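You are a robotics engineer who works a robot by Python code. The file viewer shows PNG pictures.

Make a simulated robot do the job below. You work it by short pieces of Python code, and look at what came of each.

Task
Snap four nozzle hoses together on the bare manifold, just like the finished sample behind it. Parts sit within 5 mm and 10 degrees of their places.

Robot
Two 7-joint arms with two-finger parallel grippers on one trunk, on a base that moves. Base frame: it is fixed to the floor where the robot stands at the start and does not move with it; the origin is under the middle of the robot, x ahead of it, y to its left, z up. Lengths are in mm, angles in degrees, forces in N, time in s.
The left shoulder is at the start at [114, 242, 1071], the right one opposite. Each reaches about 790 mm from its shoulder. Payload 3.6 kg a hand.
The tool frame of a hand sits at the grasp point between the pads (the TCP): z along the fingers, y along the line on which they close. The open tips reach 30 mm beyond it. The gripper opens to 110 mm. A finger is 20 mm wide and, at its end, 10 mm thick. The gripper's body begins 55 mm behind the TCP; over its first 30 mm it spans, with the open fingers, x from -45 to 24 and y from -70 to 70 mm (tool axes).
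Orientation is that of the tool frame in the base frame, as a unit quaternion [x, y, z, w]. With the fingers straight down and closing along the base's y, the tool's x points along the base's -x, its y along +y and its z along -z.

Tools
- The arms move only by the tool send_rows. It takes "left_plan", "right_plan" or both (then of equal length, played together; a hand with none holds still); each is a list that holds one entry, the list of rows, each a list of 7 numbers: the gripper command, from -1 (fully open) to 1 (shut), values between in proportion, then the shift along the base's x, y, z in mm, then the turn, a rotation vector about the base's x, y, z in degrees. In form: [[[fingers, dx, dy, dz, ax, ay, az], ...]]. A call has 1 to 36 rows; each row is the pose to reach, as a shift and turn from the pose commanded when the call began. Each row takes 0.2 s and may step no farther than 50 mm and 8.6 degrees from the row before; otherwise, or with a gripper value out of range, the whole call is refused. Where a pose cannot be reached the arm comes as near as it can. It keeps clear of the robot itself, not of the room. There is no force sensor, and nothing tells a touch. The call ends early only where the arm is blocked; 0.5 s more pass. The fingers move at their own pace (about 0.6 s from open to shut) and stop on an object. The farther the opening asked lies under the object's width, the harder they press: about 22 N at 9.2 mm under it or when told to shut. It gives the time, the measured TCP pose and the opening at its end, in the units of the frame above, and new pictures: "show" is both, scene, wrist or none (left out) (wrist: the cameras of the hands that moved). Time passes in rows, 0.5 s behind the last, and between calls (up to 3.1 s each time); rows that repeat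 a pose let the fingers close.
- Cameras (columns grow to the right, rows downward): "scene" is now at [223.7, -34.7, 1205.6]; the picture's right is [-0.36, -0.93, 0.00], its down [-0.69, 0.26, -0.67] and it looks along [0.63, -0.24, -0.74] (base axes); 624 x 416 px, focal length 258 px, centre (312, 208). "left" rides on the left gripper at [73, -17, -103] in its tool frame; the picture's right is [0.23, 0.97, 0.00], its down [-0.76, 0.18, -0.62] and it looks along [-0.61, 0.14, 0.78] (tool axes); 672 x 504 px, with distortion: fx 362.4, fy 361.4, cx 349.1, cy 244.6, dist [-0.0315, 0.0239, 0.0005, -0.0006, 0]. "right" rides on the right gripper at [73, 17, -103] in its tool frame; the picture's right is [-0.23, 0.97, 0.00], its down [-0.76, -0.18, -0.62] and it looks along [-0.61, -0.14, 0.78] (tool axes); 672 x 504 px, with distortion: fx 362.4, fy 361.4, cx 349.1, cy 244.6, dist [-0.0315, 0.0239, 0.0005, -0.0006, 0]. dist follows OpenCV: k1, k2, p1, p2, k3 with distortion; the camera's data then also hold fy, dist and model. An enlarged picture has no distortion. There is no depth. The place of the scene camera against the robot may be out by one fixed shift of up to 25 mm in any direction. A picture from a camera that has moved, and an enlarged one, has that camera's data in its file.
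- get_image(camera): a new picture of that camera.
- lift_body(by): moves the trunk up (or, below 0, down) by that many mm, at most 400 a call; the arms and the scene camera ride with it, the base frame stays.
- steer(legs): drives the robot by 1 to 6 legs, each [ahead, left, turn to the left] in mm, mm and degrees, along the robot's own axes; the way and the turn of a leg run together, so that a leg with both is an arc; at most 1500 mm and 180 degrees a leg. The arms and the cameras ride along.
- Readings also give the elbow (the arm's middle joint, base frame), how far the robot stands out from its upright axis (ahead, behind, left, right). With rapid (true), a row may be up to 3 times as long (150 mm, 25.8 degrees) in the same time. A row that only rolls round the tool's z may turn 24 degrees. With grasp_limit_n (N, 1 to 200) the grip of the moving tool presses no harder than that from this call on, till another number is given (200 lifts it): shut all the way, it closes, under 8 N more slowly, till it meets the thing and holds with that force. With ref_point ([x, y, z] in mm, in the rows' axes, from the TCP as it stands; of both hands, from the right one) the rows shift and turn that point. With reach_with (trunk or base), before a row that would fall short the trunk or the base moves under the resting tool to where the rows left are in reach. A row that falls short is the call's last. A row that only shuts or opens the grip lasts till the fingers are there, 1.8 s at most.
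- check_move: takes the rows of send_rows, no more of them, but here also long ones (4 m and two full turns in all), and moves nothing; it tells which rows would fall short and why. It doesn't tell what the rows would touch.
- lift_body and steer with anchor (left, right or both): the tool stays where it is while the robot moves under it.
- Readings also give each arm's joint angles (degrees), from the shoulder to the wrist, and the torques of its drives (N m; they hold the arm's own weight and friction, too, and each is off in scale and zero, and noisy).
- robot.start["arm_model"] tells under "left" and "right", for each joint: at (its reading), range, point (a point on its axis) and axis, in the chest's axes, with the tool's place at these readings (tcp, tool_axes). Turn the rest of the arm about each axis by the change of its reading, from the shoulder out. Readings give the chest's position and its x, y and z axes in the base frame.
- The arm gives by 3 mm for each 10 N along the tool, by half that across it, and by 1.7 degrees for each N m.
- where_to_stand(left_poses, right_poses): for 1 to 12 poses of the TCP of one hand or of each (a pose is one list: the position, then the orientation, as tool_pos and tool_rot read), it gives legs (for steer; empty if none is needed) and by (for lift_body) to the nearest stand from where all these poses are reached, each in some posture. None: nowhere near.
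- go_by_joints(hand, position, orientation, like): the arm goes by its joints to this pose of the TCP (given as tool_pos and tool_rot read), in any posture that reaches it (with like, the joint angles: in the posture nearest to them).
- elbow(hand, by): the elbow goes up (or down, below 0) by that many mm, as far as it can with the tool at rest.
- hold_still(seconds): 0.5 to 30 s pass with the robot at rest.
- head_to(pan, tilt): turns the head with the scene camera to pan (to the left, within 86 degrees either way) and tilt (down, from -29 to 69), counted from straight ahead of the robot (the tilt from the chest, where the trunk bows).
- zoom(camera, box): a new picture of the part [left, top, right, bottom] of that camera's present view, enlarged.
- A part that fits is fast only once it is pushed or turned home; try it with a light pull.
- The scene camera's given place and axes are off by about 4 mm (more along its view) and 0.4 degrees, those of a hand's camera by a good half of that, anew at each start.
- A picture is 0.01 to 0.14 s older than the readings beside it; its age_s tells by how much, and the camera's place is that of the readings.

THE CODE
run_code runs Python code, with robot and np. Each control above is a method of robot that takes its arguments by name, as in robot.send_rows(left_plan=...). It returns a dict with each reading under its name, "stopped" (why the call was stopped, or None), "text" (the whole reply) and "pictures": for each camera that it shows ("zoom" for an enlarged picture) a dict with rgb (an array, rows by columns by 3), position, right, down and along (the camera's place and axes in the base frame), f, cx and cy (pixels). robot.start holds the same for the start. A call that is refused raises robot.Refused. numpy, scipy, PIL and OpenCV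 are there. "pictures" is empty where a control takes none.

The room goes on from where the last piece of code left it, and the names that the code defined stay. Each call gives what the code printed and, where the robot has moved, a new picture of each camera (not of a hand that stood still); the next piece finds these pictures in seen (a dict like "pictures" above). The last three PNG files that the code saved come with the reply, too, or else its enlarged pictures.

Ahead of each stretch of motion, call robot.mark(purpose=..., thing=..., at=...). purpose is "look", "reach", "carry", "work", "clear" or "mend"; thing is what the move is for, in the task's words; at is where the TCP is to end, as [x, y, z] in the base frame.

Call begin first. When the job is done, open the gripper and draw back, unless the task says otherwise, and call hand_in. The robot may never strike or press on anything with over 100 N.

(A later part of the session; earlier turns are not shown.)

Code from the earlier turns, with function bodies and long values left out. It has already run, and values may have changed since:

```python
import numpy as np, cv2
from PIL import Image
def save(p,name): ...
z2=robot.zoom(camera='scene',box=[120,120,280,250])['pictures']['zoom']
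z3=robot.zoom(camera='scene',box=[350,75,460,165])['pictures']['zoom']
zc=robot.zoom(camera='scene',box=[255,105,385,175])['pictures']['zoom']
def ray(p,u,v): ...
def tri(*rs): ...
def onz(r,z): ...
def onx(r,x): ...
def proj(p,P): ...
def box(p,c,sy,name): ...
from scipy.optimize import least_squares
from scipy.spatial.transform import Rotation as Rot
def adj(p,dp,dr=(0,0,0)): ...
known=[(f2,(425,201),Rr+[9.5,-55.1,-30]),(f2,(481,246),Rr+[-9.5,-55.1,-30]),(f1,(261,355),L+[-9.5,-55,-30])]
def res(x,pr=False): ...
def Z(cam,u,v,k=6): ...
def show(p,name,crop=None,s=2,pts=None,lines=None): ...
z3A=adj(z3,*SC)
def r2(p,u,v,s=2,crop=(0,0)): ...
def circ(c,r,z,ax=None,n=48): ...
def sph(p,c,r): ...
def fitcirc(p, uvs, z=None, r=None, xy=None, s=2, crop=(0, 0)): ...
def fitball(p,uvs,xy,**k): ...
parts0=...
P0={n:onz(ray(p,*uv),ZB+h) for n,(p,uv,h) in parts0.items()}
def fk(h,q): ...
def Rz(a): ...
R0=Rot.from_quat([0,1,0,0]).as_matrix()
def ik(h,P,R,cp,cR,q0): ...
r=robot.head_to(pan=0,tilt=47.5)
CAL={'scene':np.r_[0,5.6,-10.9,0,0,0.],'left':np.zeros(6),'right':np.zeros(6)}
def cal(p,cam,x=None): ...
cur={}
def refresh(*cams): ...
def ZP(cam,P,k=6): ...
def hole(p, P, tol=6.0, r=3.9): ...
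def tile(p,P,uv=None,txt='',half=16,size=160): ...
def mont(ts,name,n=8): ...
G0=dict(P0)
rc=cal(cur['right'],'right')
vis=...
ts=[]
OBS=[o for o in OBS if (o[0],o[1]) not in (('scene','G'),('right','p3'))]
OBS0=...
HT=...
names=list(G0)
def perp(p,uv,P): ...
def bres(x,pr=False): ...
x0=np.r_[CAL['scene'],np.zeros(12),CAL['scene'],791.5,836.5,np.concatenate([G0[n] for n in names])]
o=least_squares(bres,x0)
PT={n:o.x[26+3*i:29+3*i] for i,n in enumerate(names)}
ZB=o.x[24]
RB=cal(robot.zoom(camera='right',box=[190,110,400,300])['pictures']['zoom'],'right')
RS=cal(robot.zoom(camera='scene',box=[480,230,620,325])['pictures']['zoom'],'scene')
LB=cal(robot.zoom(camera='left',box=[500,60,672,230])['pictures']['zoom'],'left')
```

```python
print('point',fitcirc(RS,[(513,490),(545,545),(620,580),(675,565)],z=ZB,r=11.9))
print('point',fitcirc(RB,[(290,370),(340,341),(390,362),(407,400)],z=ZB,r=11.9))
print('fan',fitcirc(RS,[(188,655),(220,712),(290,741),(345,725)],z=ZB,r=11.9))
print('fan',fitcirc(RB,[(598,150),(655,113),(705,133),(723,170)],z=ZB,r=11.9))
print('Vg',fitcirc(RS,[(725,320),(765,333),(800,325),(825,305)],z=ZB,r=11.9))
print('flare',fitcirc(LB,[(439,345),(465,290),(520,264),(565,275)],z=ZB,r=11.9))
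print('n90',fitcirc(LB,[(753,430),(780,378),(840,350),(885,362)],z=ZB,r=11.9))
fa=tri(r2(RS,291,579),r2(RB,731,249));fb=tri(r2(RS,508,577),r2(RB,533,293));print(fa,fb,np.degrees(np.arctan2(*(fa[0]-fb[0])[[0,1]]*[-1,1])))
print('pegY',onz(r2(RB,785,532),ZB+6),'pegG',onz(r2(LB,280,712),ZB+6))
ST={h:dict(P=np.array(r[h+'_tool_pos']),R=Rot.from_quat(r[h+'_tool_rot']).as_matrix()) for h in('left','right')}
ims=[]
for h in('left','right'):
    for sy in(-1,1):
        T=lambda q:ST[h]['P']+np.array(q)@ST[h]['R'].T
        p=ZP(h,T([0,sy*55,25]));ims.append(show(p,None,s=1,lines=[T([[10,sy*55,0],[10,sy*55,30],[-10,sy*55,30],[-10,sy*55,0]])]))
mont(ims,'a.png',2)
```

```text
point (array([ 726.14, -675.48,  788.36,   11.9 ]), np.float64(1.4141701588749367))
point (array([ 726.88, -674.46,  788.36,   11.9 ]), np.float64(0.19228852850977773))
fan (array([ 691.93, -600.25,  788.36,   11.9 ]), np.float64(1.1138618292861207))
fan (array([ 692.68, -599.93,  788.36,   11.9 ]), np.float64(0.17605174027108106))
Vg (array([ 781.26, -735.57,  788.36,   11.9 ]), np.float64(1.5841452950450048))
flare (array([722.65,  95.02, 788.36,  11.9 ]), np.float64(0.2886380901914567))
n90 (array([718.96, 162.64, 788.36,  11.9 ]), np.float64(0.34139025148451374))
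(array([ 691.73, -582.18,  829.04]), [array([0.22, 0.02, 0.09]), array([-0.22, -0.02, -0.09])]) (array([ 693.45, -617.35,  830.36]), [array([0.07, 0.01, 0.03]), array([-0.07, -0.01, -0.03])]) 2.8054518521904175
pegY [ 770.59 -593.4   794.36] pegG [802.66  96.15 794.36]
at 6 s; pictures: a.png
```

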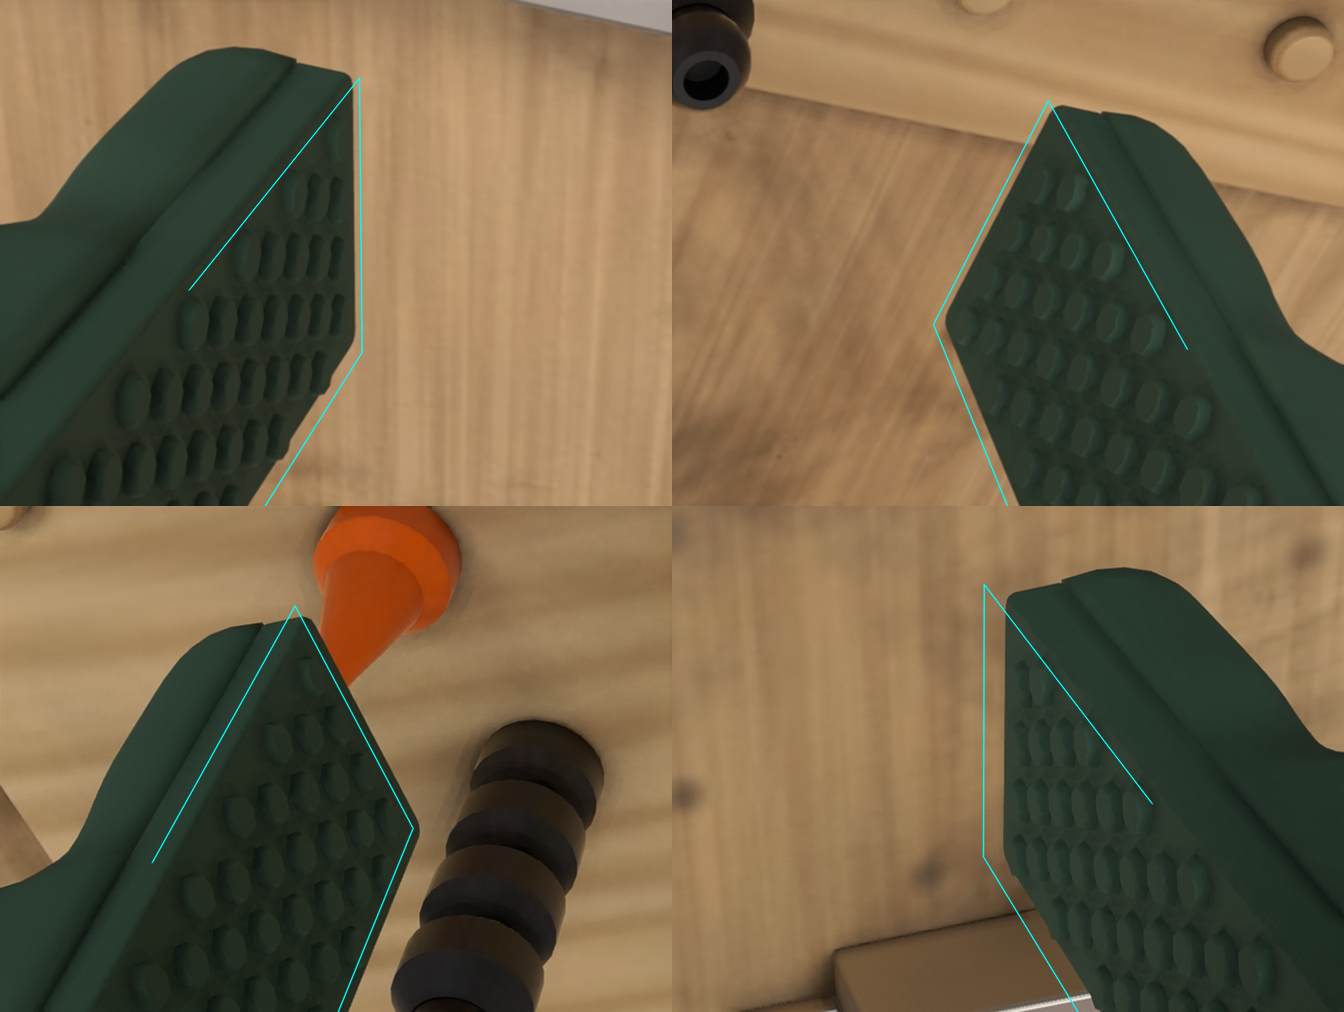

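```python
FING=[]
for h,cs_ in(('left',{-1:((352,75),(355,343)),1:((384,104),(272,321))}),('right',{-1:((310,110),(421,326)),1:((335,89),(332,354))})):
    for sy in(-1,1):
        p=ZP(h,ST[h]['P']+ST[h]['R']@[0,sy*55,25])
        for sx,uv in zip((1,-1),cs_[sy]):FING.append((h,p['raw'],np.array(uv,float),sx,sy,ST[h]['P'].copy(),ST[h]['R'].copy()))
def bres2(x):
    r=list(bres(x[:-2]));C={'left':x[6:12],'right':x[12:18]}
    for h,p,uv,sx,sy,P,R in FING:r+=list(perp(cal(p,h,C[h]),uv,P+R@[sx*x[-2],sy*x[-1],30])/0.25)
    return np.array(r)
o2=least_squares(bres2,np.r_[o.x,9.5,55.5]);print(o2.x[:24].reshape(-1,6),o2.x[24:26],o2.x[-2:],o2.cost)
PT={n:o2.x[26+3*i:29+3*i].copy() for i,n in enumerate(names)}
CAL.update(scene=o2.x[0:6].copy(),left=o2.x[6:12].copy(),right=o2.x[12:18].copy());ZB=o2.x[24]
print(np.linalg.norm(PT['p1']-PT['p4'])/3,[PT['p%d'%i] for i in(1,2,3,4)],PT['Vr'],PT['Vw'])
PT.update(Vg=np.array([781.5,-735,ZB+48]),Np=np.array([726.9,-674.5,ZB+55]),Nf=np.array([692.7,-599.9,ZB+42]),Nl=np.array([722.7,95,ZB+38]),N9=np.array([719,162.6,ZB+37]))
YAW=4.0
from scipy.interpolate import splprep,splev
CMD={h:dict(P=ST[h]['P'].copy(),R=ST[h]['R'].copy(),g=-1.0) for h in ST}
def gw(w):return float(np.clip(1-2*w/110,-1,1))
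def rounded(pts,rad):
    pts=[np.array(p,float) for p in pts];out=[pts[0]]
    for a,b,c in zip(pts,pts[1:],pts[2:]):
        la,lc=np.linalg.norm(a-b),np.linalg.norm(c-b)
        p0=b+(a-b)*min(rad/la,.5);p1=b+(c-b)*min(rad/lc,.5)
        out+=[(1-t)**2*p0+2*t*(1-t)*b+t*t*p1 for t in np.linspace(0,1,15)]
    return np.array(out+[pts[-1]])
def path(P0_,R0_,g0,wps,yaw=None,g=None,rad=45,v=44,acc=16,turn=(0.1,0.85),gs=(0,0.5),R1=None):
    # absolute rows (P,R,g) along rounded waypoints, eased at both ends
    c=rounded([P0_]+list(wps),rad);sl=np.r_[0,np.cumsum(np.linalg.norm(np.diff(c,axis=0),axis=1))];Lg=sl[-1]
    if R1 is None:R1=R0_ if yaw is None else Rz(yaw)@R0
    rv=Rot.from_matrix(R1@R0_.T).as_rotvec();g1=g0 if g is None else g
    n=1
    while True:
        k=np.arange(n);w=np.minimum(np.minimum((k+0.7)*acc,(n-k-0.4)*acc),v)
        f=np.cumsum(w)/w.sum();fr=np.clip((f-turn[0])/(turn[1]-turn[0]),0,1)
        if w.sum()>=Lg and np.degrees(np.linalg.norm(rv))*np.diff(np.r_[0,fr]).max()<8.3:break
        n+=1
    fg=np.clip((f-gs[0])/(gs[1]-gs[0]),0,1)
    return [(np.array([np.interp(a*Lg,sl,c[:,j]) for j in range(3)]),Rot.from_rotvec(rv*b).as_matrix()@R0_,g0+(g1-g0)*e) for a,b,e in zip(f,fr,fg)]
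def torows(h,ab):
    c=CMD[h];return [[float(g)]+[float(a) for a in P-c['P']]+[float(a) for a in np.degrees(Rot.from_matrix(R@c['R'].T).as_rotvec())] for P,R,g in ab]
LAST=r
def upd(r):
    global LAST;LAST=r
    for h in('left','right'):
        ST[h]=dict(P=np.array(r[h+'_tool_pos']),R=Rot.from_quat(r[h+'_tool_rot']).as_matrix(),w=r[h+'_width'],q=np.array(r[h+'_joint angles']),tq=np.array(r[h+'_joint torques']))
upd(r)
def send(h,ab,**kw):
    r=robot.send_rows(**{h+'_plan':[torows(h,ab)]},**kw);upd(r)
    CMD[h]=dict(P=ab[-1][0].copy(),R=ab[-1][1].copy(),g=ab[-1][2])
    e=np.degrees(Rot.from_matrix(ST[h]['R']@CMD[h]['R'].T).as_rotvec())
    print(f"{h} t={r['time_s']} n={len(ab)} P={ST[h]['P']} err={ST[h]['P']-CMD[h]['P']} rot={e} w={ST[h]['w']} q={ST[h]['q'].round()}")
    if r['stopped'] or 'short' in r['text']:print('!!!',r['stopped'],r['text']);raise RuntimeError('stopped')
    return r
def plan(h,wps,**kw):return path(CMD[h]['P'],CMD[h]['R'],CMD[h]['g'],wps,**kw)
def go(h,wps,**kw):return send(h,plan(h,wps,**kw))
def chk(h,poses):
    print(robot.check_move(**{h+'_plan':[torows(h,[(np.array(P,float),Rz(y)@R0,0) for P,y in poses])]})['text'])
chk('right',[((767,-524,880),4),((767,-524,832),4),((767,-524,930),4),((808,-394,900),4),((808,-394,865),4),((781,-735,930),4),((781,-735,832),4),((803,-320,920),4),((851,-588,820),4),((727,-674,820),4),((797,-245,1060),4)])
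chk('right',[((693,-600,900),94),((693,-600,820),94),((693,-400,1060),94),((792,-171,1060),94),((792,-171,1010),94)])
chk('right',[((693,-600,900),-86),((693,-600,820),-86),((693,-400,1060),-86),((792,-171,1060),-86),((792,-171,1010),-86)])
chk('left',[((799,168,900),4),((799,168,832),4),((792,-171,930),4),((792,-171,865),4),((649,17,832),4),((695,-44,820),34),((808,-394,900),4),((719,162,820),4),((808,-394,1070),4)])
```

```text
[[  1.33   8.46 -11.91   0.11   0.11  -0.07]
 [  0.32   1.75   0.06   0.09  -0.1   -0.  ]
 [ -2.1   -1.13  -0.74  -0.09  -0.04  -0.  ]
 [  0.71   6.97 -11.11   0.07   0.21  -0.13]] [787.66 834.1 ] [ 9.72 55.45] 17.5467812826107
74.87711226995926 [array([ 792.52, -171.08,  834.18]), array([ 797.83, -245.74,  834.03]), array([ 802.97, -320.47,  834.09]), array([ 808.15, -395.17,  834.08])] [799.35 167.75 835.92] [ 767.23 -525.64  836.11]
right hand would fall short: row 6, 7 (row 6: joint 3, 7 at its end (1 is at the shoulder); short by 63.0 mm and 0.0 degrees; another posture of the arm reaches the last pose; with reach_with the robot looks for a place from which the rows are in reach)
right hand would fall short: row 1, 2, 3, 4, 5 (row 1: joint 7 at its end (1 is at the shoulder); short by 109.0 mm and 63.0 degrees; the last pose is in reach with the trunk moved by 50.0 mm; with reach_with the robot looks for a place from which the rows are in reach)
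right hand would fall short: row 4, 5 (row 4: the arm would meet the other arm; short by 69.0 mm and 0.0 degrees; the last pose is in reach with the trunk moved by 50.0 mm; with reach_with the robot looks for a place from which the rows are in reach)
every row is in reach
at 6 s; pictures: scene, 078_zoom.png, 079_zoom.png, 080_zoom.png
```

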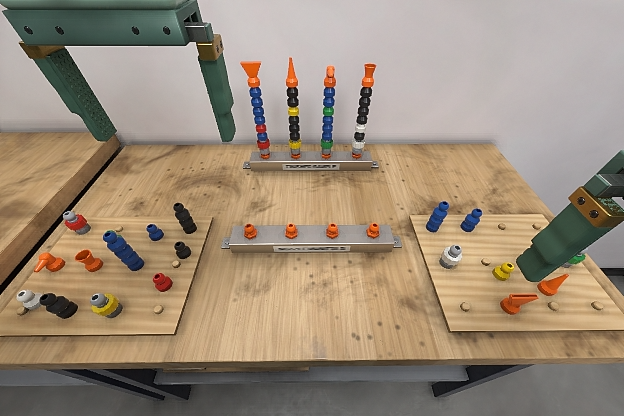

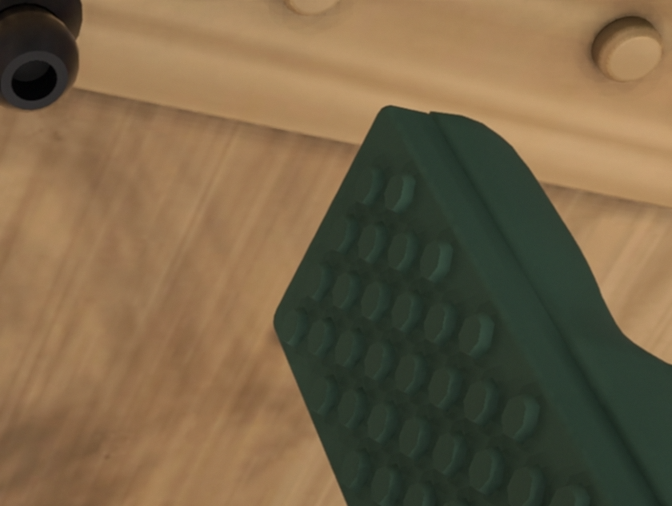

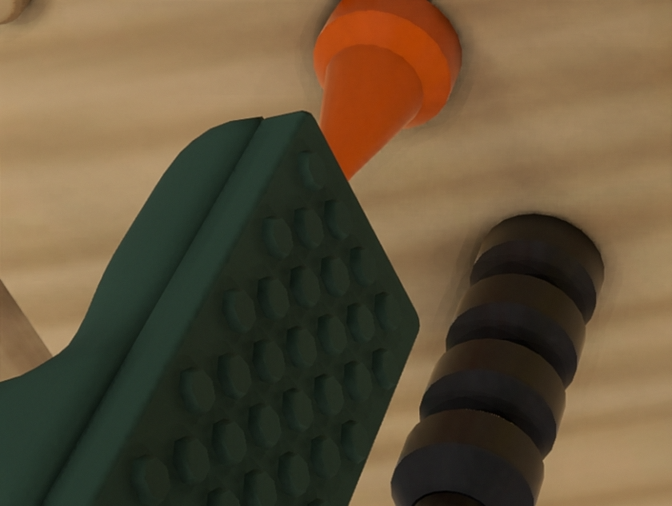

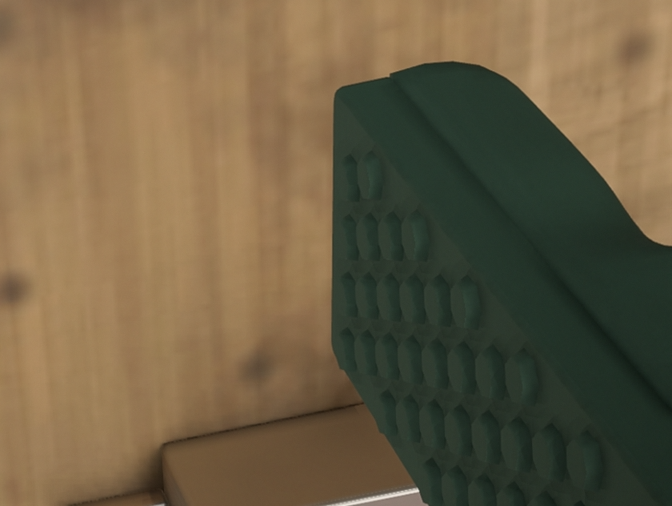

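```python
def meas(cam,P,tol=4,txt=''):
    refresh(cam);p=ZP(cam,P);uv,sc_=hole(p,P,tol=tol);Q=onz(ray(p,*uv),P[2])
    return dict(p=p,uv=uv,Q=Q,s=sc_,tile=tile(p,Q,uv,f'{cam[0]} {txt} {sc_:.2f}',half=24,size=300),ray=ray(p,*uv))
P=PT['Vr']
robot.mark(purpose='reach',thing='red valve',at=[P[0],P[1],ZB+42])
go('left',[[P[0]-10,P[1]-30,960],[P[0],P[1],P[2]+48]],yaw=4,g=gw(52),rad=70)
a=meas('left',P);b=meas('scene',P);print(a['Q'],b['Q'],tri(a['ray'],b['ray']))
mont([a['tile'],b['tile']],'a.png')
```

```text
left t=8.4 n=12 P=[801.1 170.7 883.3] err=[ 1.75  2.95 -0.62] rot=[ 0.    0.   -0.22] w=52.0 q=[ 109.   67.  -95.   84.  126. -108.   52.]
[798.32 165.13 835.92] [799.55 167.86 835.92] (array([797.49, 164.81, 838.22]), [array([ 0.17, -0.05,  0.07]), array([-0.17,  0.05, -0.07])])
at 8 s; pictures: scene, left, a.png
```

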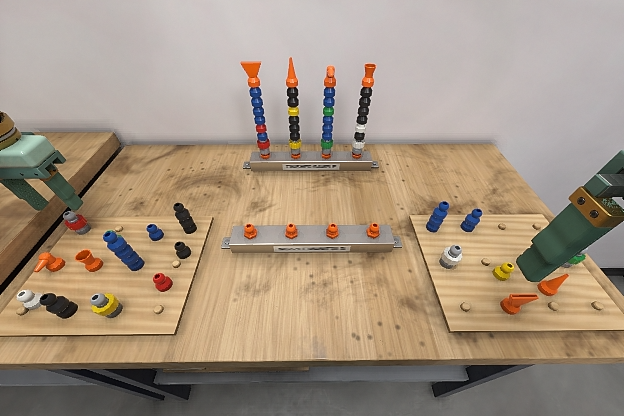

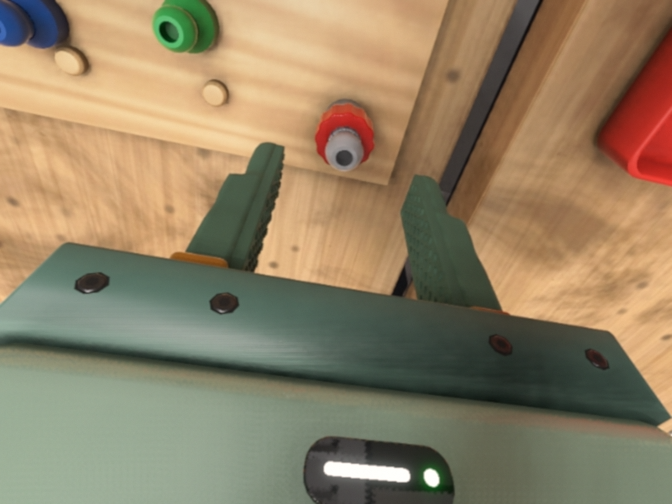

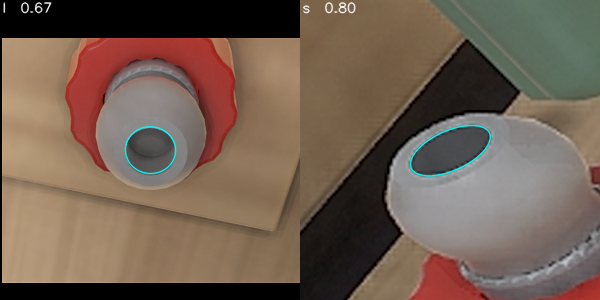

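```python
def rd():
    r=robot.get_image(camera='scene');return r
r=rd();print(r['text'])
a=meas('left',P);b=meas('scene',P);print(a['Q'],b['Q'],tri(a['ray'],b['ray']),cur['left']['position'],cur['scene']['position'])
print(CMD['left']['P'],ST['left']['P'],ST['left']['P']+ST['left']['R']@[73,-17,-103])
mont([a['tile'],b['tile']],'a.png')
```

```text
taken
[798.32 165.13 835.92] [799.55 167.86 835.92] (array([797.49, 164.82, 838.22]), [array([ 0.17, -0.05,  0.07]), array([-0.17,  0.05, -0.07])]) [729.1 146.1 986.6] [ 511.9 -308.  1205.7]
[799.35 167.75 883.92] [801.1 170.7 883.3] [729.38 148.92 986.3 ]
at 8 s; pictures: a.png
```

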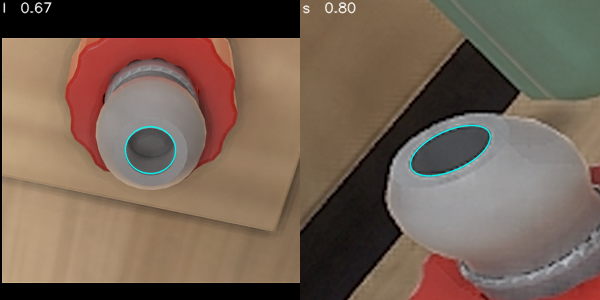

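```python
np.set_printoptions(precision=4)
for p in (robot.start['pictures']['left'],OBS[20][2],seen['left'],cur['left']):print({a:b for a,b in p.items() if a!='rgb'})
print(LAST['text'])
print(r.keys())
c=robot.check_move(left_plan=[[[0,0,0,-1,0,0,0]]]);print({k:v for k,v in c.items() if k!='pictures'})
np.set_printoptions(precision=2)
for rr in (robot.start,LAST):
    cR=np.array(rr['chest axes']).T;print(cR@fk('left',rr['left_joint angles'])[0]+rr['chest position'],rr['left_tool_pos'])
```

```text
{'position': array([ 385. ,  134.4, 1185.5]), 'right': array([-0.228 ,  0.9737, -0.0011]), 'down': array([0.762 , 0.179 , 0.6224]), 'along': array([ 0.6062,  0.141 , -0.7827]), 'f': 362.4, 'cx': 349.1, 'cy': 244.6, 'fy': 361.4, 'dist': array([-0.0315,  0.0239,  0.0005, -0.0006,  0.    ]), 'model': 'radial', 'age_s': 0.052}
{'position': array([ 658.6, -164.4, 1186.9]), 'right': array([-0.2851,  0.9585,  0.0006]), 'down': array([0.7499, 0.2227, 0.6228]), 'along': array([ 0.5969,  0.178 , -0.7823]), 'f': 2141.7, 'cx': 2062.5, 'cy': 1315.7, 'age_s': 0.024}
{'position': array([729.1, 146.1, 986.6]), 'right': array([-0.2919,  0.9565,  0.0012]), 'down': array([0.7484, 0.2276, 0.6229]), 'along': array([ 0.5955,  0.1827, -0.7823]), 'f': 362.4, 'cx': 349.1, 'cy': 244.6, 'fy': 361.4, 'dist': array([-0.0315,  0.0239,  0.0005, -0.0006,  0.    ]), 'model': 'radial', 'age_s': 0.02}
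{'position': array([729.1, 146.1, 986.6]), 'right': array([-0.2919,  0.9565,  0.0012]), 'down': array([0.7484, 0.2276, 0.6229]), 'along': array([ 0.5955,  0.1827, -0.7823]), 'f': 362.4, 'cx': 349.1, 'cy': 244.6, 'fy': 361.4, 'dist': array([-0.0315,  0.0239,  0.0005, -0.0006,  0.    ]), 'model': 'radial', 'age_s': 0.02}
time_s: 8.4
left_tool_pos: [801.1, 170.7, 883.3]
left_tool_rot: [-0.033, 0.999, 0.0, 0.0]
left_width: 52.0
left_joint angles: [109.0, 66.8, -94.6, 84.3, 126.1, -108.1, 52.4]
left_joint torques: [11.08, 0.47, 6.92, 0.5, 0.04, 0.12, 0.09]
left_elbow: [514.4, 210.6, 1078.5]
right_tool_pos: [634.8, -532.8, 1029.7]
right_tool_rot: [-0.03, 1.0, 0.0, -0.002]
right_width: 110.2
right_joint angles: [122.1, 61.0, -71.3, 138.1, -107.8, 132.9, -146.3]
right_joint torques: [9.04, -2.32, 4.07, -3.02, 0.0, -0.08, 0.0]
right_elbow: [591.2, -803.9, 1131.8]
left joints allow a turn about the tool's z of: [230.0, -120.0]
trunk travel left (down, up): [-189.0, 574.0]
robot x, y, heading: [280.9, -324.5, 3.8]
stands out: [607.0, 310.0, 578.0, 568.0]
chest position: [376.7, -316.2, 1075.0]
chest axes: [[0.9626, 0.0583, -0.2645], [-0.0605, 0.9982, -0.0001], [0.264, 0.0161, 0.9644]]
head pan, tilt: [0.0, 47.5]
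dict_keys(['stopped', 'text', 'taken', 'pictures'])
{'stopped': None, 'text': 'every row is in reach', 'every row is in reach': ''}
[ 456.27  150.02 1084.35] [458.4, 150.6, 1083.0]
[799.54 169.15 882.79] [801.1, 170.7, 883.3]
at 8 s; pictures: scene
```

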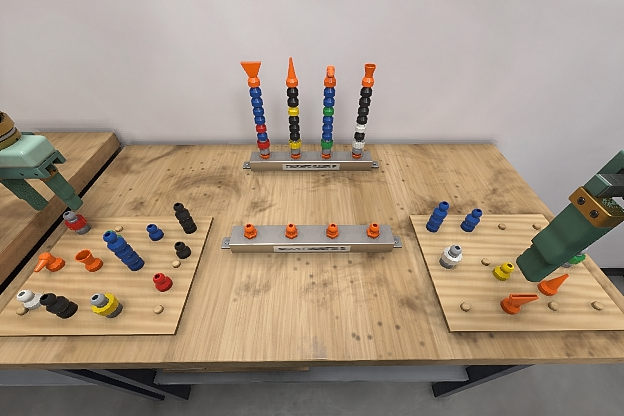

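```python
MOUNT={}
for h in('left','right'):
    f=[x for x in FING if x[0]==h][0];p=cal(f[1],h);Pt,Rt=f[5],f[6]
    MOUNT[h]=(Rt.T@(p['position']-Pt),Rt.T@np.array([p['right'],p['down'],p['along']]).T);print(h,MOUNT[h][0],MOUNT[h][1].T)
cal_old=cal
def cal(p,cam,x=None):
    if cam=='scene':return cal_old(p,cam,x)
    q=dict(p);q['raw']=p;q['cam']=cam;q['tool']=(ST[cam]['P'].copy(),ST[cam]['R'].copy())
    q['position']=ST[cam]['P']+ST[cam]['R']@MOUNT[cam][0]
    q['right'],q['down'],q['along']=(ST[cam]['R']@MOUNT[cam][1]).T
    return q
ts=[]
for n in('Vr','G','B1'):
    a=meas('left',PT[n],tol=6);print(n,a['Q'],a['Q']-PT[n]);ts.append(a['tile'])
mont(ts,'a.png')
h='left';T=lambda q:ST[h]['P']+np.array(q)@ST[h]['R'].T
p=ZP(h,T([0,0,25]),k=3);w=ST[h]['w']/2+0.45
show(p,'b.png',s=1.5,lines=[T([[9.7,sy*w,0],[9.7,sy*w,30],[-9.7,sy*w,30],[-9.7,sy*w,0]]) for sy in(-1,1)])
```

```text
left [  71.41  -15.   -104.34] [[ 0.22  0.97  0.  ]
 [-0.76  0.18 -0.62]
 [-0.61  0.14  0.78]]
right [  73.98   15.7  -102.38] [[-0.23  0.97 -0.  ]
 [-0.76 -0.18 -0.63]
 [-0.61 -0.14  0.78]]
Vr [798.89 169.06 835.92] [-0.46  1.31  0.  ]
G [773.95  86.89 818.56] [-0.23  2.28  0.  ]
B1 [795.87  17.88 818.66] [2.95 2.17 0.  ]
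at 8 s; pictures: a.png, b.png
```

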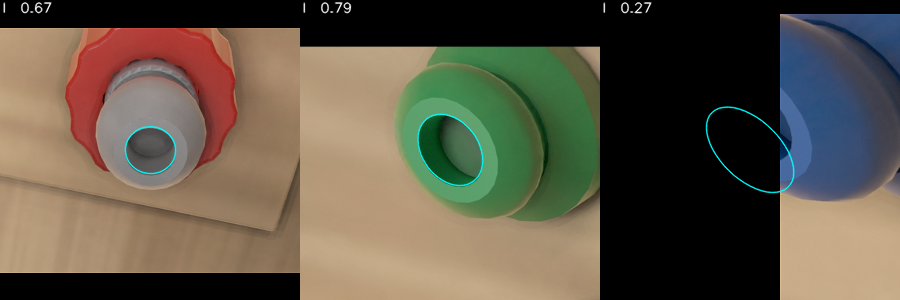

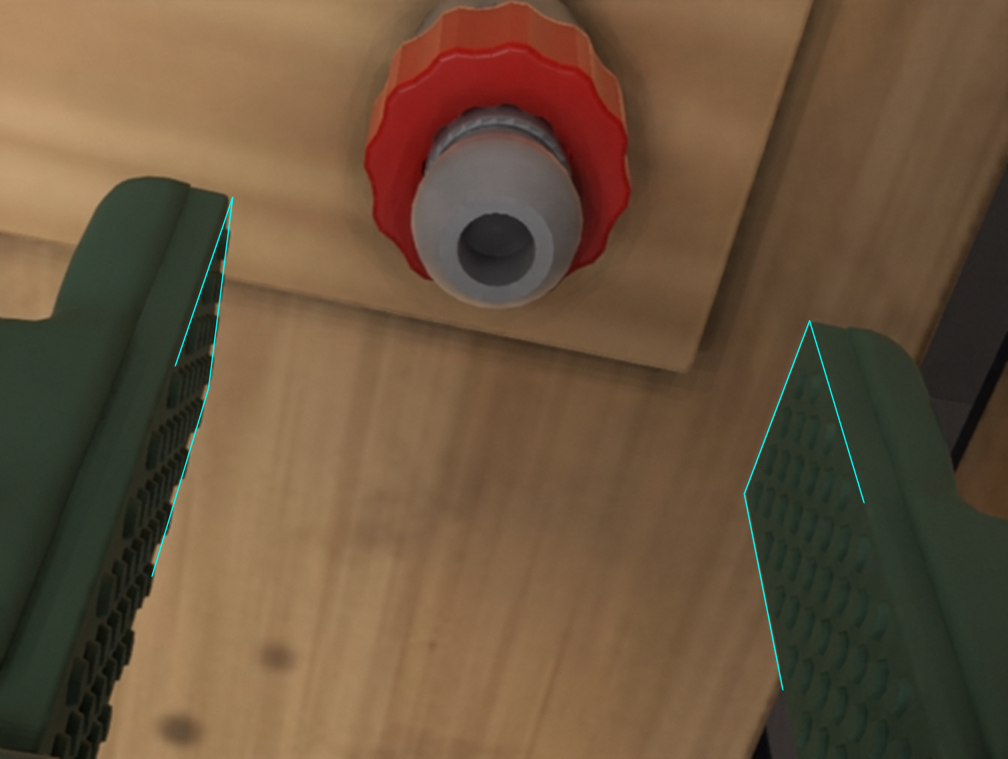

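```python
def rel(h,Q):return ST[h]['R'].T@(np.array(Q)-ST[h]['P'])
P=PT['Vr'];a=meas('left',P);d=a['Q']-ST['left']['P']
tgt=CMD['left']['P']+[d[0],d[1],0];tgt[2]=ZB+42
go('left',[[tgt[0],tgt[1],tgt[2]+35],tgt],rad=10,v=22,acc=10)
a=meas('left',P,tol=5);b=meas('scene',P);print(a['Q'],rel('left',a['Q']),b['Q'],cur['left']['position'],a['p']['position'])
mont([a['tile'],b['tile']],'a.png')
```

```text
left t=10.2 n=5 P=[797.7 167.  828.9] err=[ 0.56  0.89 -0.76] rot=[ 0.    0.   -0.22] w=52.0 q=[102.  67. -95.  85. 120. -99.  49.]
[798.94 167.76 835.92] [-1.29  0.68 -7.02] [799.47 167.73 835.92] [725.7 144.7 931.5] [727.44 147.32 933.24]
at 10 s; pictures: scene, left, a.png
```

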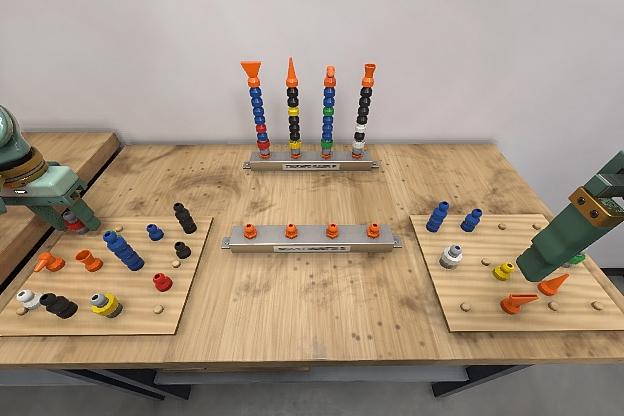

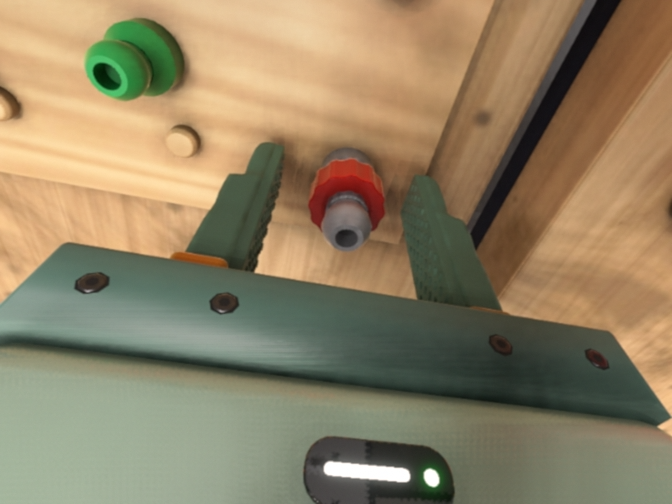

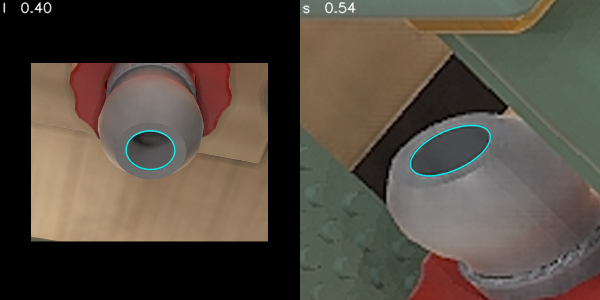

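```python
def hold(h,g,n=1):return [(CMD[h]['P'].copy(),CMD[h]['R'].copy(),g)]*n
HELD={}
P=PT['Vr'];HELD['left']=dict(n='Vr',zb=ST['left']['P'][2]-ZB)
send('left',hold('left',1.0))
a=meas('left',P,tol=3);print(rel('left',a['Q']));t0=a['tile']
T1=PT['p1'];c=CMD['left']['P']
robot.mark(purpose='carry',thing='red valve',at=[T1[0],T1[1],T1[2]-11+41])
zh=T1[2]+44+HELD['left']['zb']
ab=plan('left',[[c[0],c[1],930],[T1[0]-0.5,T1[1]+40,930],[T1[0]-0.5,T1[1]-0.8,zh+0.7]],rad=50,acc=12)
send('left',ab+ab[-1:])
Ph=ST['left']['P']+ST['left']['R']@[0,0,HELD['left']['zb']-48.3]
a=meas('left',Ph,tol=3);print('held',rel('left',a['Q']))
b=meas('left',T1,tol=4);c=meas('scene',T1);print(b['Q'],rel('left',b['Q']),c['Q'])
mont([t0,a['tile'],b['tile'],c['tile']],'a.png')
```

```text
left t=11.2 n=1 P=[797.8 166.7 830.9] err=[0.66 0.59 1.24] rot=[-0.12  0.11 -0.22] w=27.7 q=[102.  67. -94.  85. 120. -99.  49.]
[-4.4  -1.38 -5.02]
left t=14.1 n=14 P=[ 792.8 -172.4  919.7] err=[ 0.78 -0.52 -0.43] rot=[0.11 0.   0.13] w=27.7 q=[ 119.   31.  -99.  102.  133. -103.  102.]
held [-0.91 -0.09 -7.06]
[ 792.63 -170.08  834.18] [ 0.01  2.15 85.52] [ 792.6  -171.09  834.18]
at 14 s; pictures: scene, left, a.png
```

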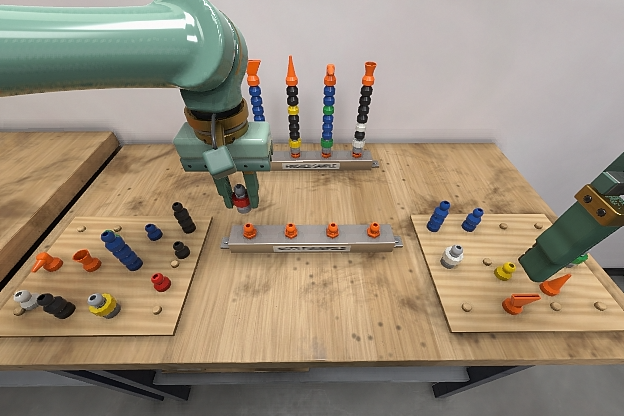

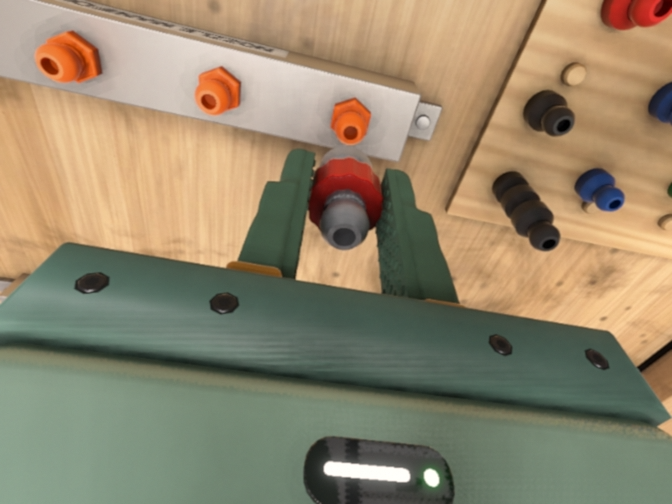

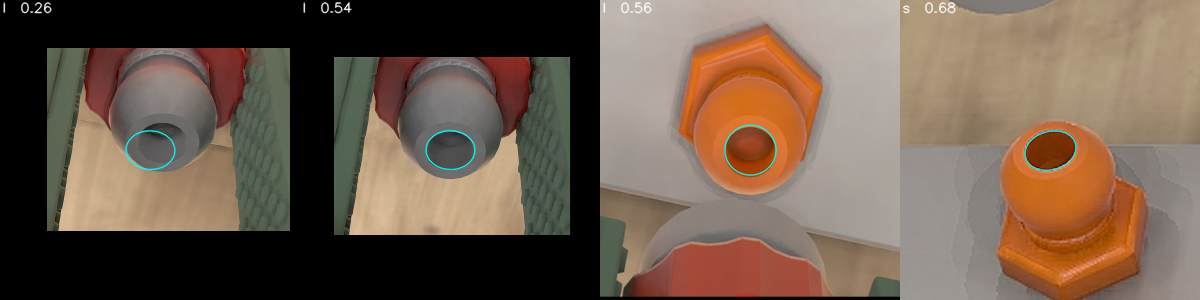

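```python
HELD['left']['xy']=np.array([-0.9,-0.1])
def heldP(h):return ST[h]['P']+ST[h]['R']@[*HELD[h]['xy'],HELD[h]['zb']]
d=b['Q']-heldP('left');print(d)
tgt=CMD['left']['P']+d+[0,0,1]
go('left',[[tgt[0],tgt[1],tgt[2]+25],tgt],rad=10,v=18,acc=7)
def lathe(n,base,R=None):
    L_=[circ(base,11.9,0,R),circ(base,11.9,8.6,R)]
    if n[0]=='V':L_+=[circ(base,14.5,16.3,R),circ(base,14.5,29.7,R)]
    if n in HT:
        L_.append(circ(base,3.9,HT[n]+(0.3 if n[0]=='V' else 0),R))
        if n[0]!='V':
            for k in range(1,HT[n]//20):L_+=[circ(base,11.9,20*k,R),circ(base,11.9,20*k+8.6,R)]
    return L_
def view(h,T,name='a.png',k=4):
    refresh('scene',h);B_=heldP(h);ims=[]
    for cam,kk in((h,k),('scene',6)):
        p=ZP(cam,(B_+T)/2+[0,0,8],kk)
        im=show(p,None,s=1 if cam!='scene' else 2,crop=None if cam!='scene' else [156,82,468,335],lines=lathe(HELD[h]['n'],B_,ST[h]['R']@R0)+[sph(p,T-[0,0,7],8.6)])
        ims.append(im[:506])
    Image.fromarray(np.hstack(ims)).save(name);print('held-target',B_-T)
view('left',T1)
```

```text
[ -1.07   2.27 -44.27]
left t=15.4 n=5 P=[ 793.7 -168.7  878.9] err=[2.75 0.91 2.05] rot=[0.11 0.   0.13] w=27.7 q=[ 114.   32. -100.  103.  126. -100.  101.]
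held-target [2.08 2.43 3.47]
at 15 s; pictures: scene, left, a.png
```

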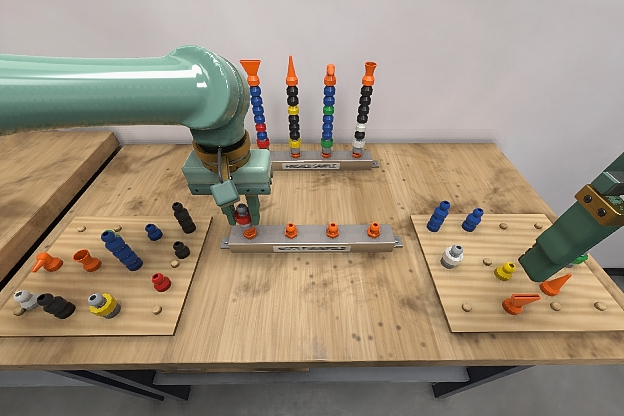

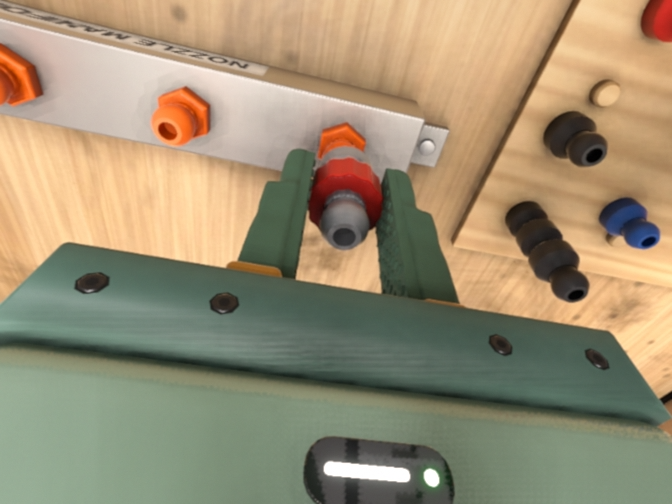

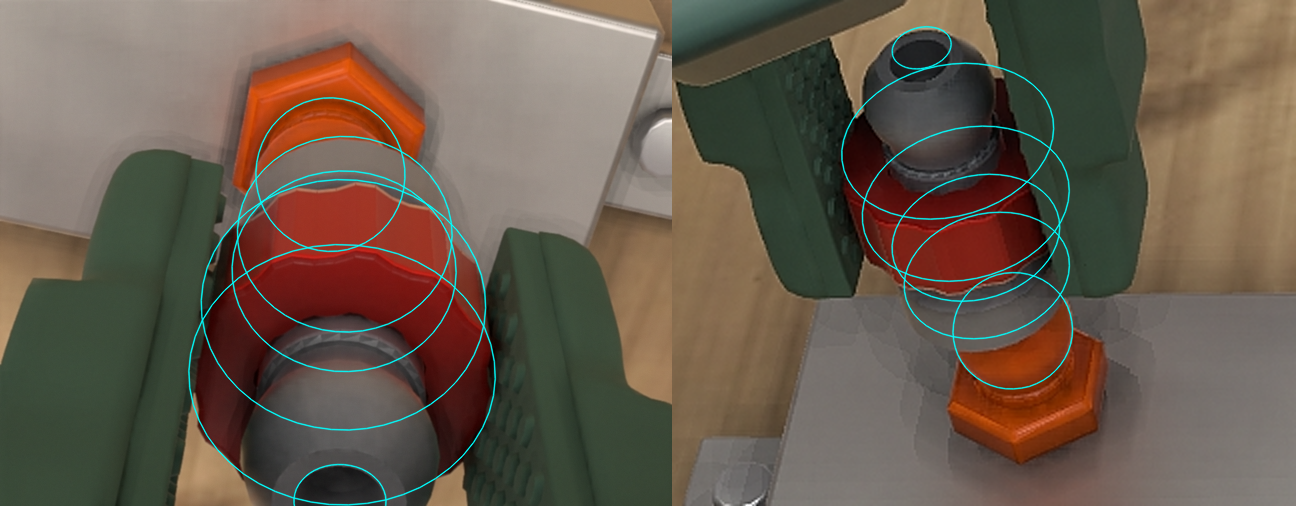

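```python
LM={n:PT[n].copy() for n in names if n!='Vr'}   # landmarks: bores that stand still
VIEWS=[]
def seen_ok(h,P):
    p=cal(cur[h],h);q=np.array(P)-p['position']
    if q@p['along']<30:return False
    u,v=proj(p,P)
    if not(12<u<660 and v>12):return False
    if np.hypot(q@p['right'],q@p['down'])/(q@p['along'])>1.2:return False
    lim=(243+(u-65)*0.163) if h=='left' else (340-(u-85)*0.15)
    return v<lim-12
def locate(h,name=None,skip=(),maxd=420,zsig=1.5):
    # pose of the tool from the bores that its camera sees; starts from the commanded pose
    refresh(h);ST[h].setdefault('read',ST[h]['P'].copy())
    P0_=CMD[h]['P']+OFF[h];Rr_=CMD[h]['R'];ST[h]['P']=P0_.copy();ST[h]['R']=Rr_.copy()
    ob=[];ts=[]
    for n,P in LM.items():
        if n in skip or np.linalg.norm(P-P0_)>maxd or not seen_ok(h,P):continue
        p=ZP(h,P);uv,sc_=hole(p,P,tol=4.5)
        if sc_>0.28:
            o_,d_=ray(p,*uv);ob.append((n,P,Rr_.T@d_));ts.append(tile(p,P,uv,f'{n} {sc_:.2f}'))
    def f(x,ob):
        R=Rot.from_rotvec(np.radians(x[3:])).as_matrix()@Rr_;o_=P0_+x[:3]+R@MOUNT[h][0];r=[]
        for n,P,d in ob:
            d=R@d;e=(P-o_)-d*((P-o_)@d);r+=list(e/0.2)
        return np.r_[r,x[:2]/1.5,x[2]/zsig,x[3:]/0.15]
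    while True:
        q=least_squares(f,np.zeros(6),args=(ob,),loss='soft_l1');e=np.linalg.norm(q.fun[:-6].reshape(-1,3),axis=1)*0.2
        if len(ob)<2 or e.max()<1.0:break
        print('drop',ob[e.argmax()][0],e.max());ob.pop(e.argmax())
    ST[h]['P']=P0_+q.x[:3];ST[h]['R']=Rot.from_rotvec(np.radians(q.x[3:])).as_matrix()@Rr_
    VIEWS.append((h,CMD[h]['P'].copy(),Rr_.copy(),[(n,P.copy(),d) for n,P,d in ob]))
    print(h,'at',ST[h]['P'],'true-cmd',ST[h]['P']-CMD[h]['P'],'rot',q.x[3:],'read-cmd',ST[h]['read']-CMD[h]['P'],{o[0]:round(float(a),2) for o,a in zip(ob,e)})
    if name and ts:mont(ts,name)
OFF={'left':np.zeros(3),'right':np.zeros(3)}
locate('left','b.png');view('left',T1)
```

```text
left at [ 791.21 -168.82  878.91] true-cmd [0.26 0.79 2.06] rot [ 0.06 -0.01  0.01] read-cmd [2.75 0.91 2.05] {'B1': 0.05, 'K3': 0.03, 'K1': 0.04, 'p2': 0.01}
held-target [-0.4   2.27  3.48]
at 15 s; pictures: b.png, a.png
```

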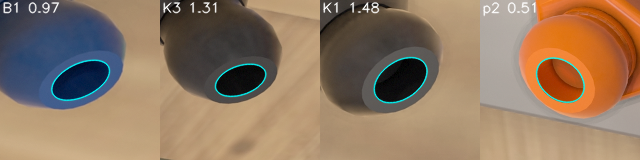

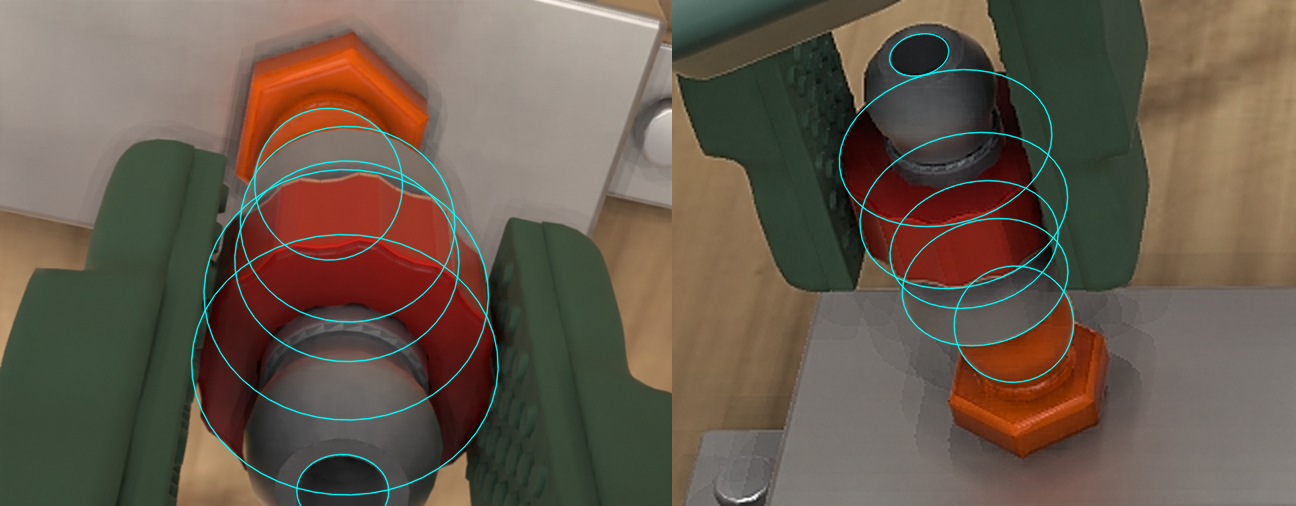

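```python
def line(h,pts,g=None):return [(np.array(p,float),CMD[h]['R'].copy(),CMD[h]['g'] if g is None else g) for p in pts]
d=T1-heldP('left');c=CMD['left']['P']+d
robot.mark(purpose='work',thing='red valve',at=list(c-[0,0,11]))
send('left',line('left',[c+[0,0,z] for z in(1.5,-2,-6,-10,-13,-15)]))
print(ST['left']['tq'])
locate('left','b.png',zsig=6);view('left',T1)
```

```text
left t=16.9 n=6 P=[ 791.5 -170.8  865.4] err=[0.15 1.07 7.03] rot=[ 0.12 -0.11  0.01] w=27.7 q=[ 112.   31. -101.  103.  124.  -98.  101.]
[ 7.36 -1.54  3.07  0.9   0.53  1.    0.08]
left at [ 791.33 -171.44  865.2 ] true-cmd [-0.02  0.43  6.83] rot [ 0.03  0.   -0.04] read-cmd [0.15 1.07 7.03] {'K1': 0.02, 'p2': 0.02}
held-target [ -0.28  -0.38 -10.23]
at 17 s; pictures: scene, left, b.png, a.png
```

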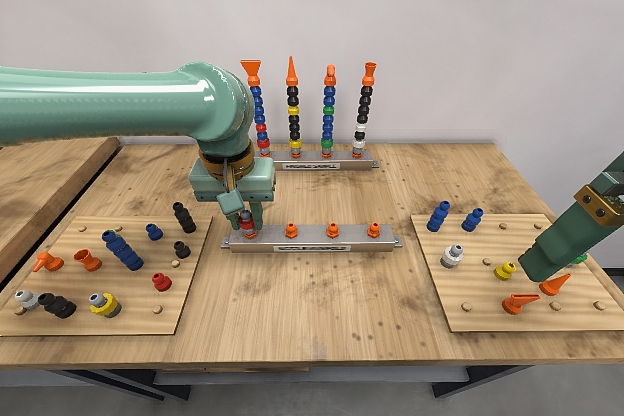

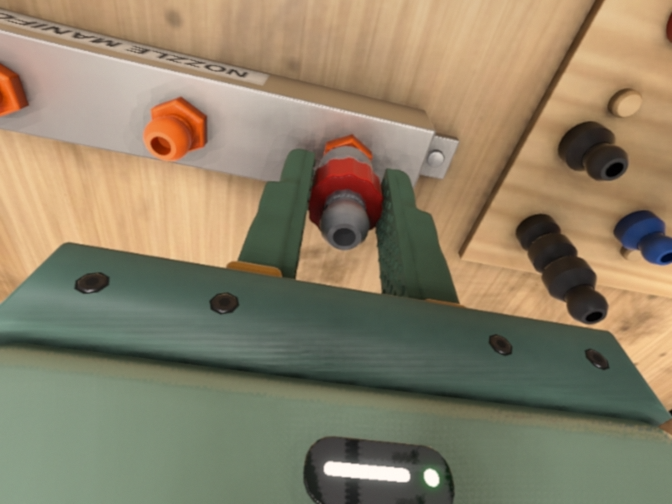

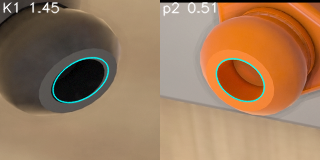

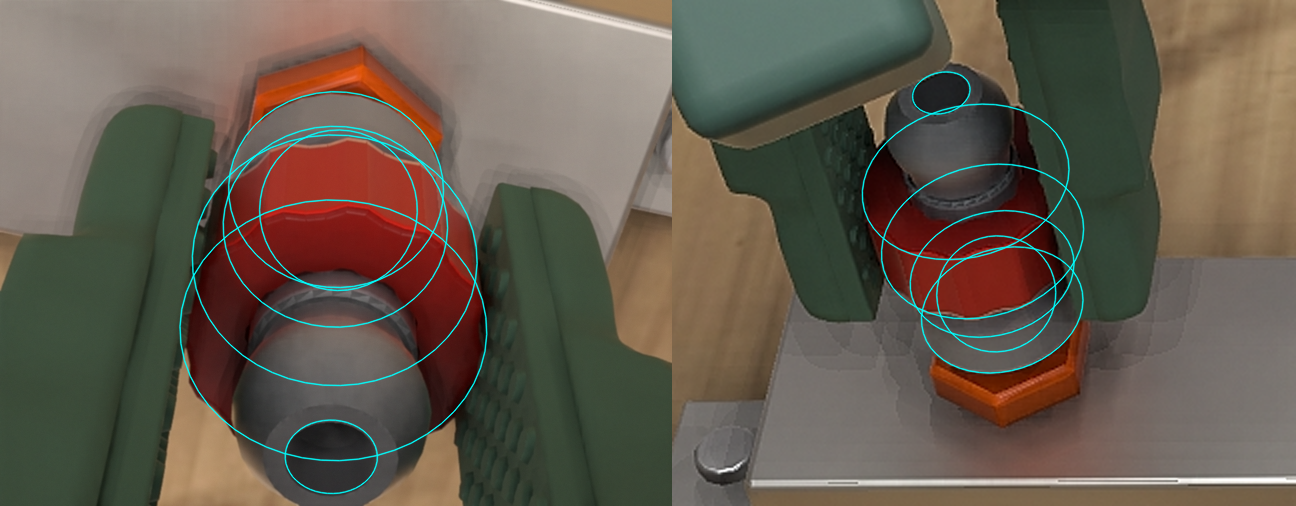

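```python
refresh('scene')
S4=ZP('scene',[1047,-378,860]);show(S4,'a.png',crop=[212,58,412,308],s=4)
S5=ZP('scene',[1047,-378,960]);show(S5,'b.png',crop=[162,8,462,408],s=2.5)
Q4=ZP('scene',PT['p2']);show(Q4,'c.png',crop=[232,148,392,308],s=5)
```

```text
at 17 s; pictures: a.png, b.png, c.png
```

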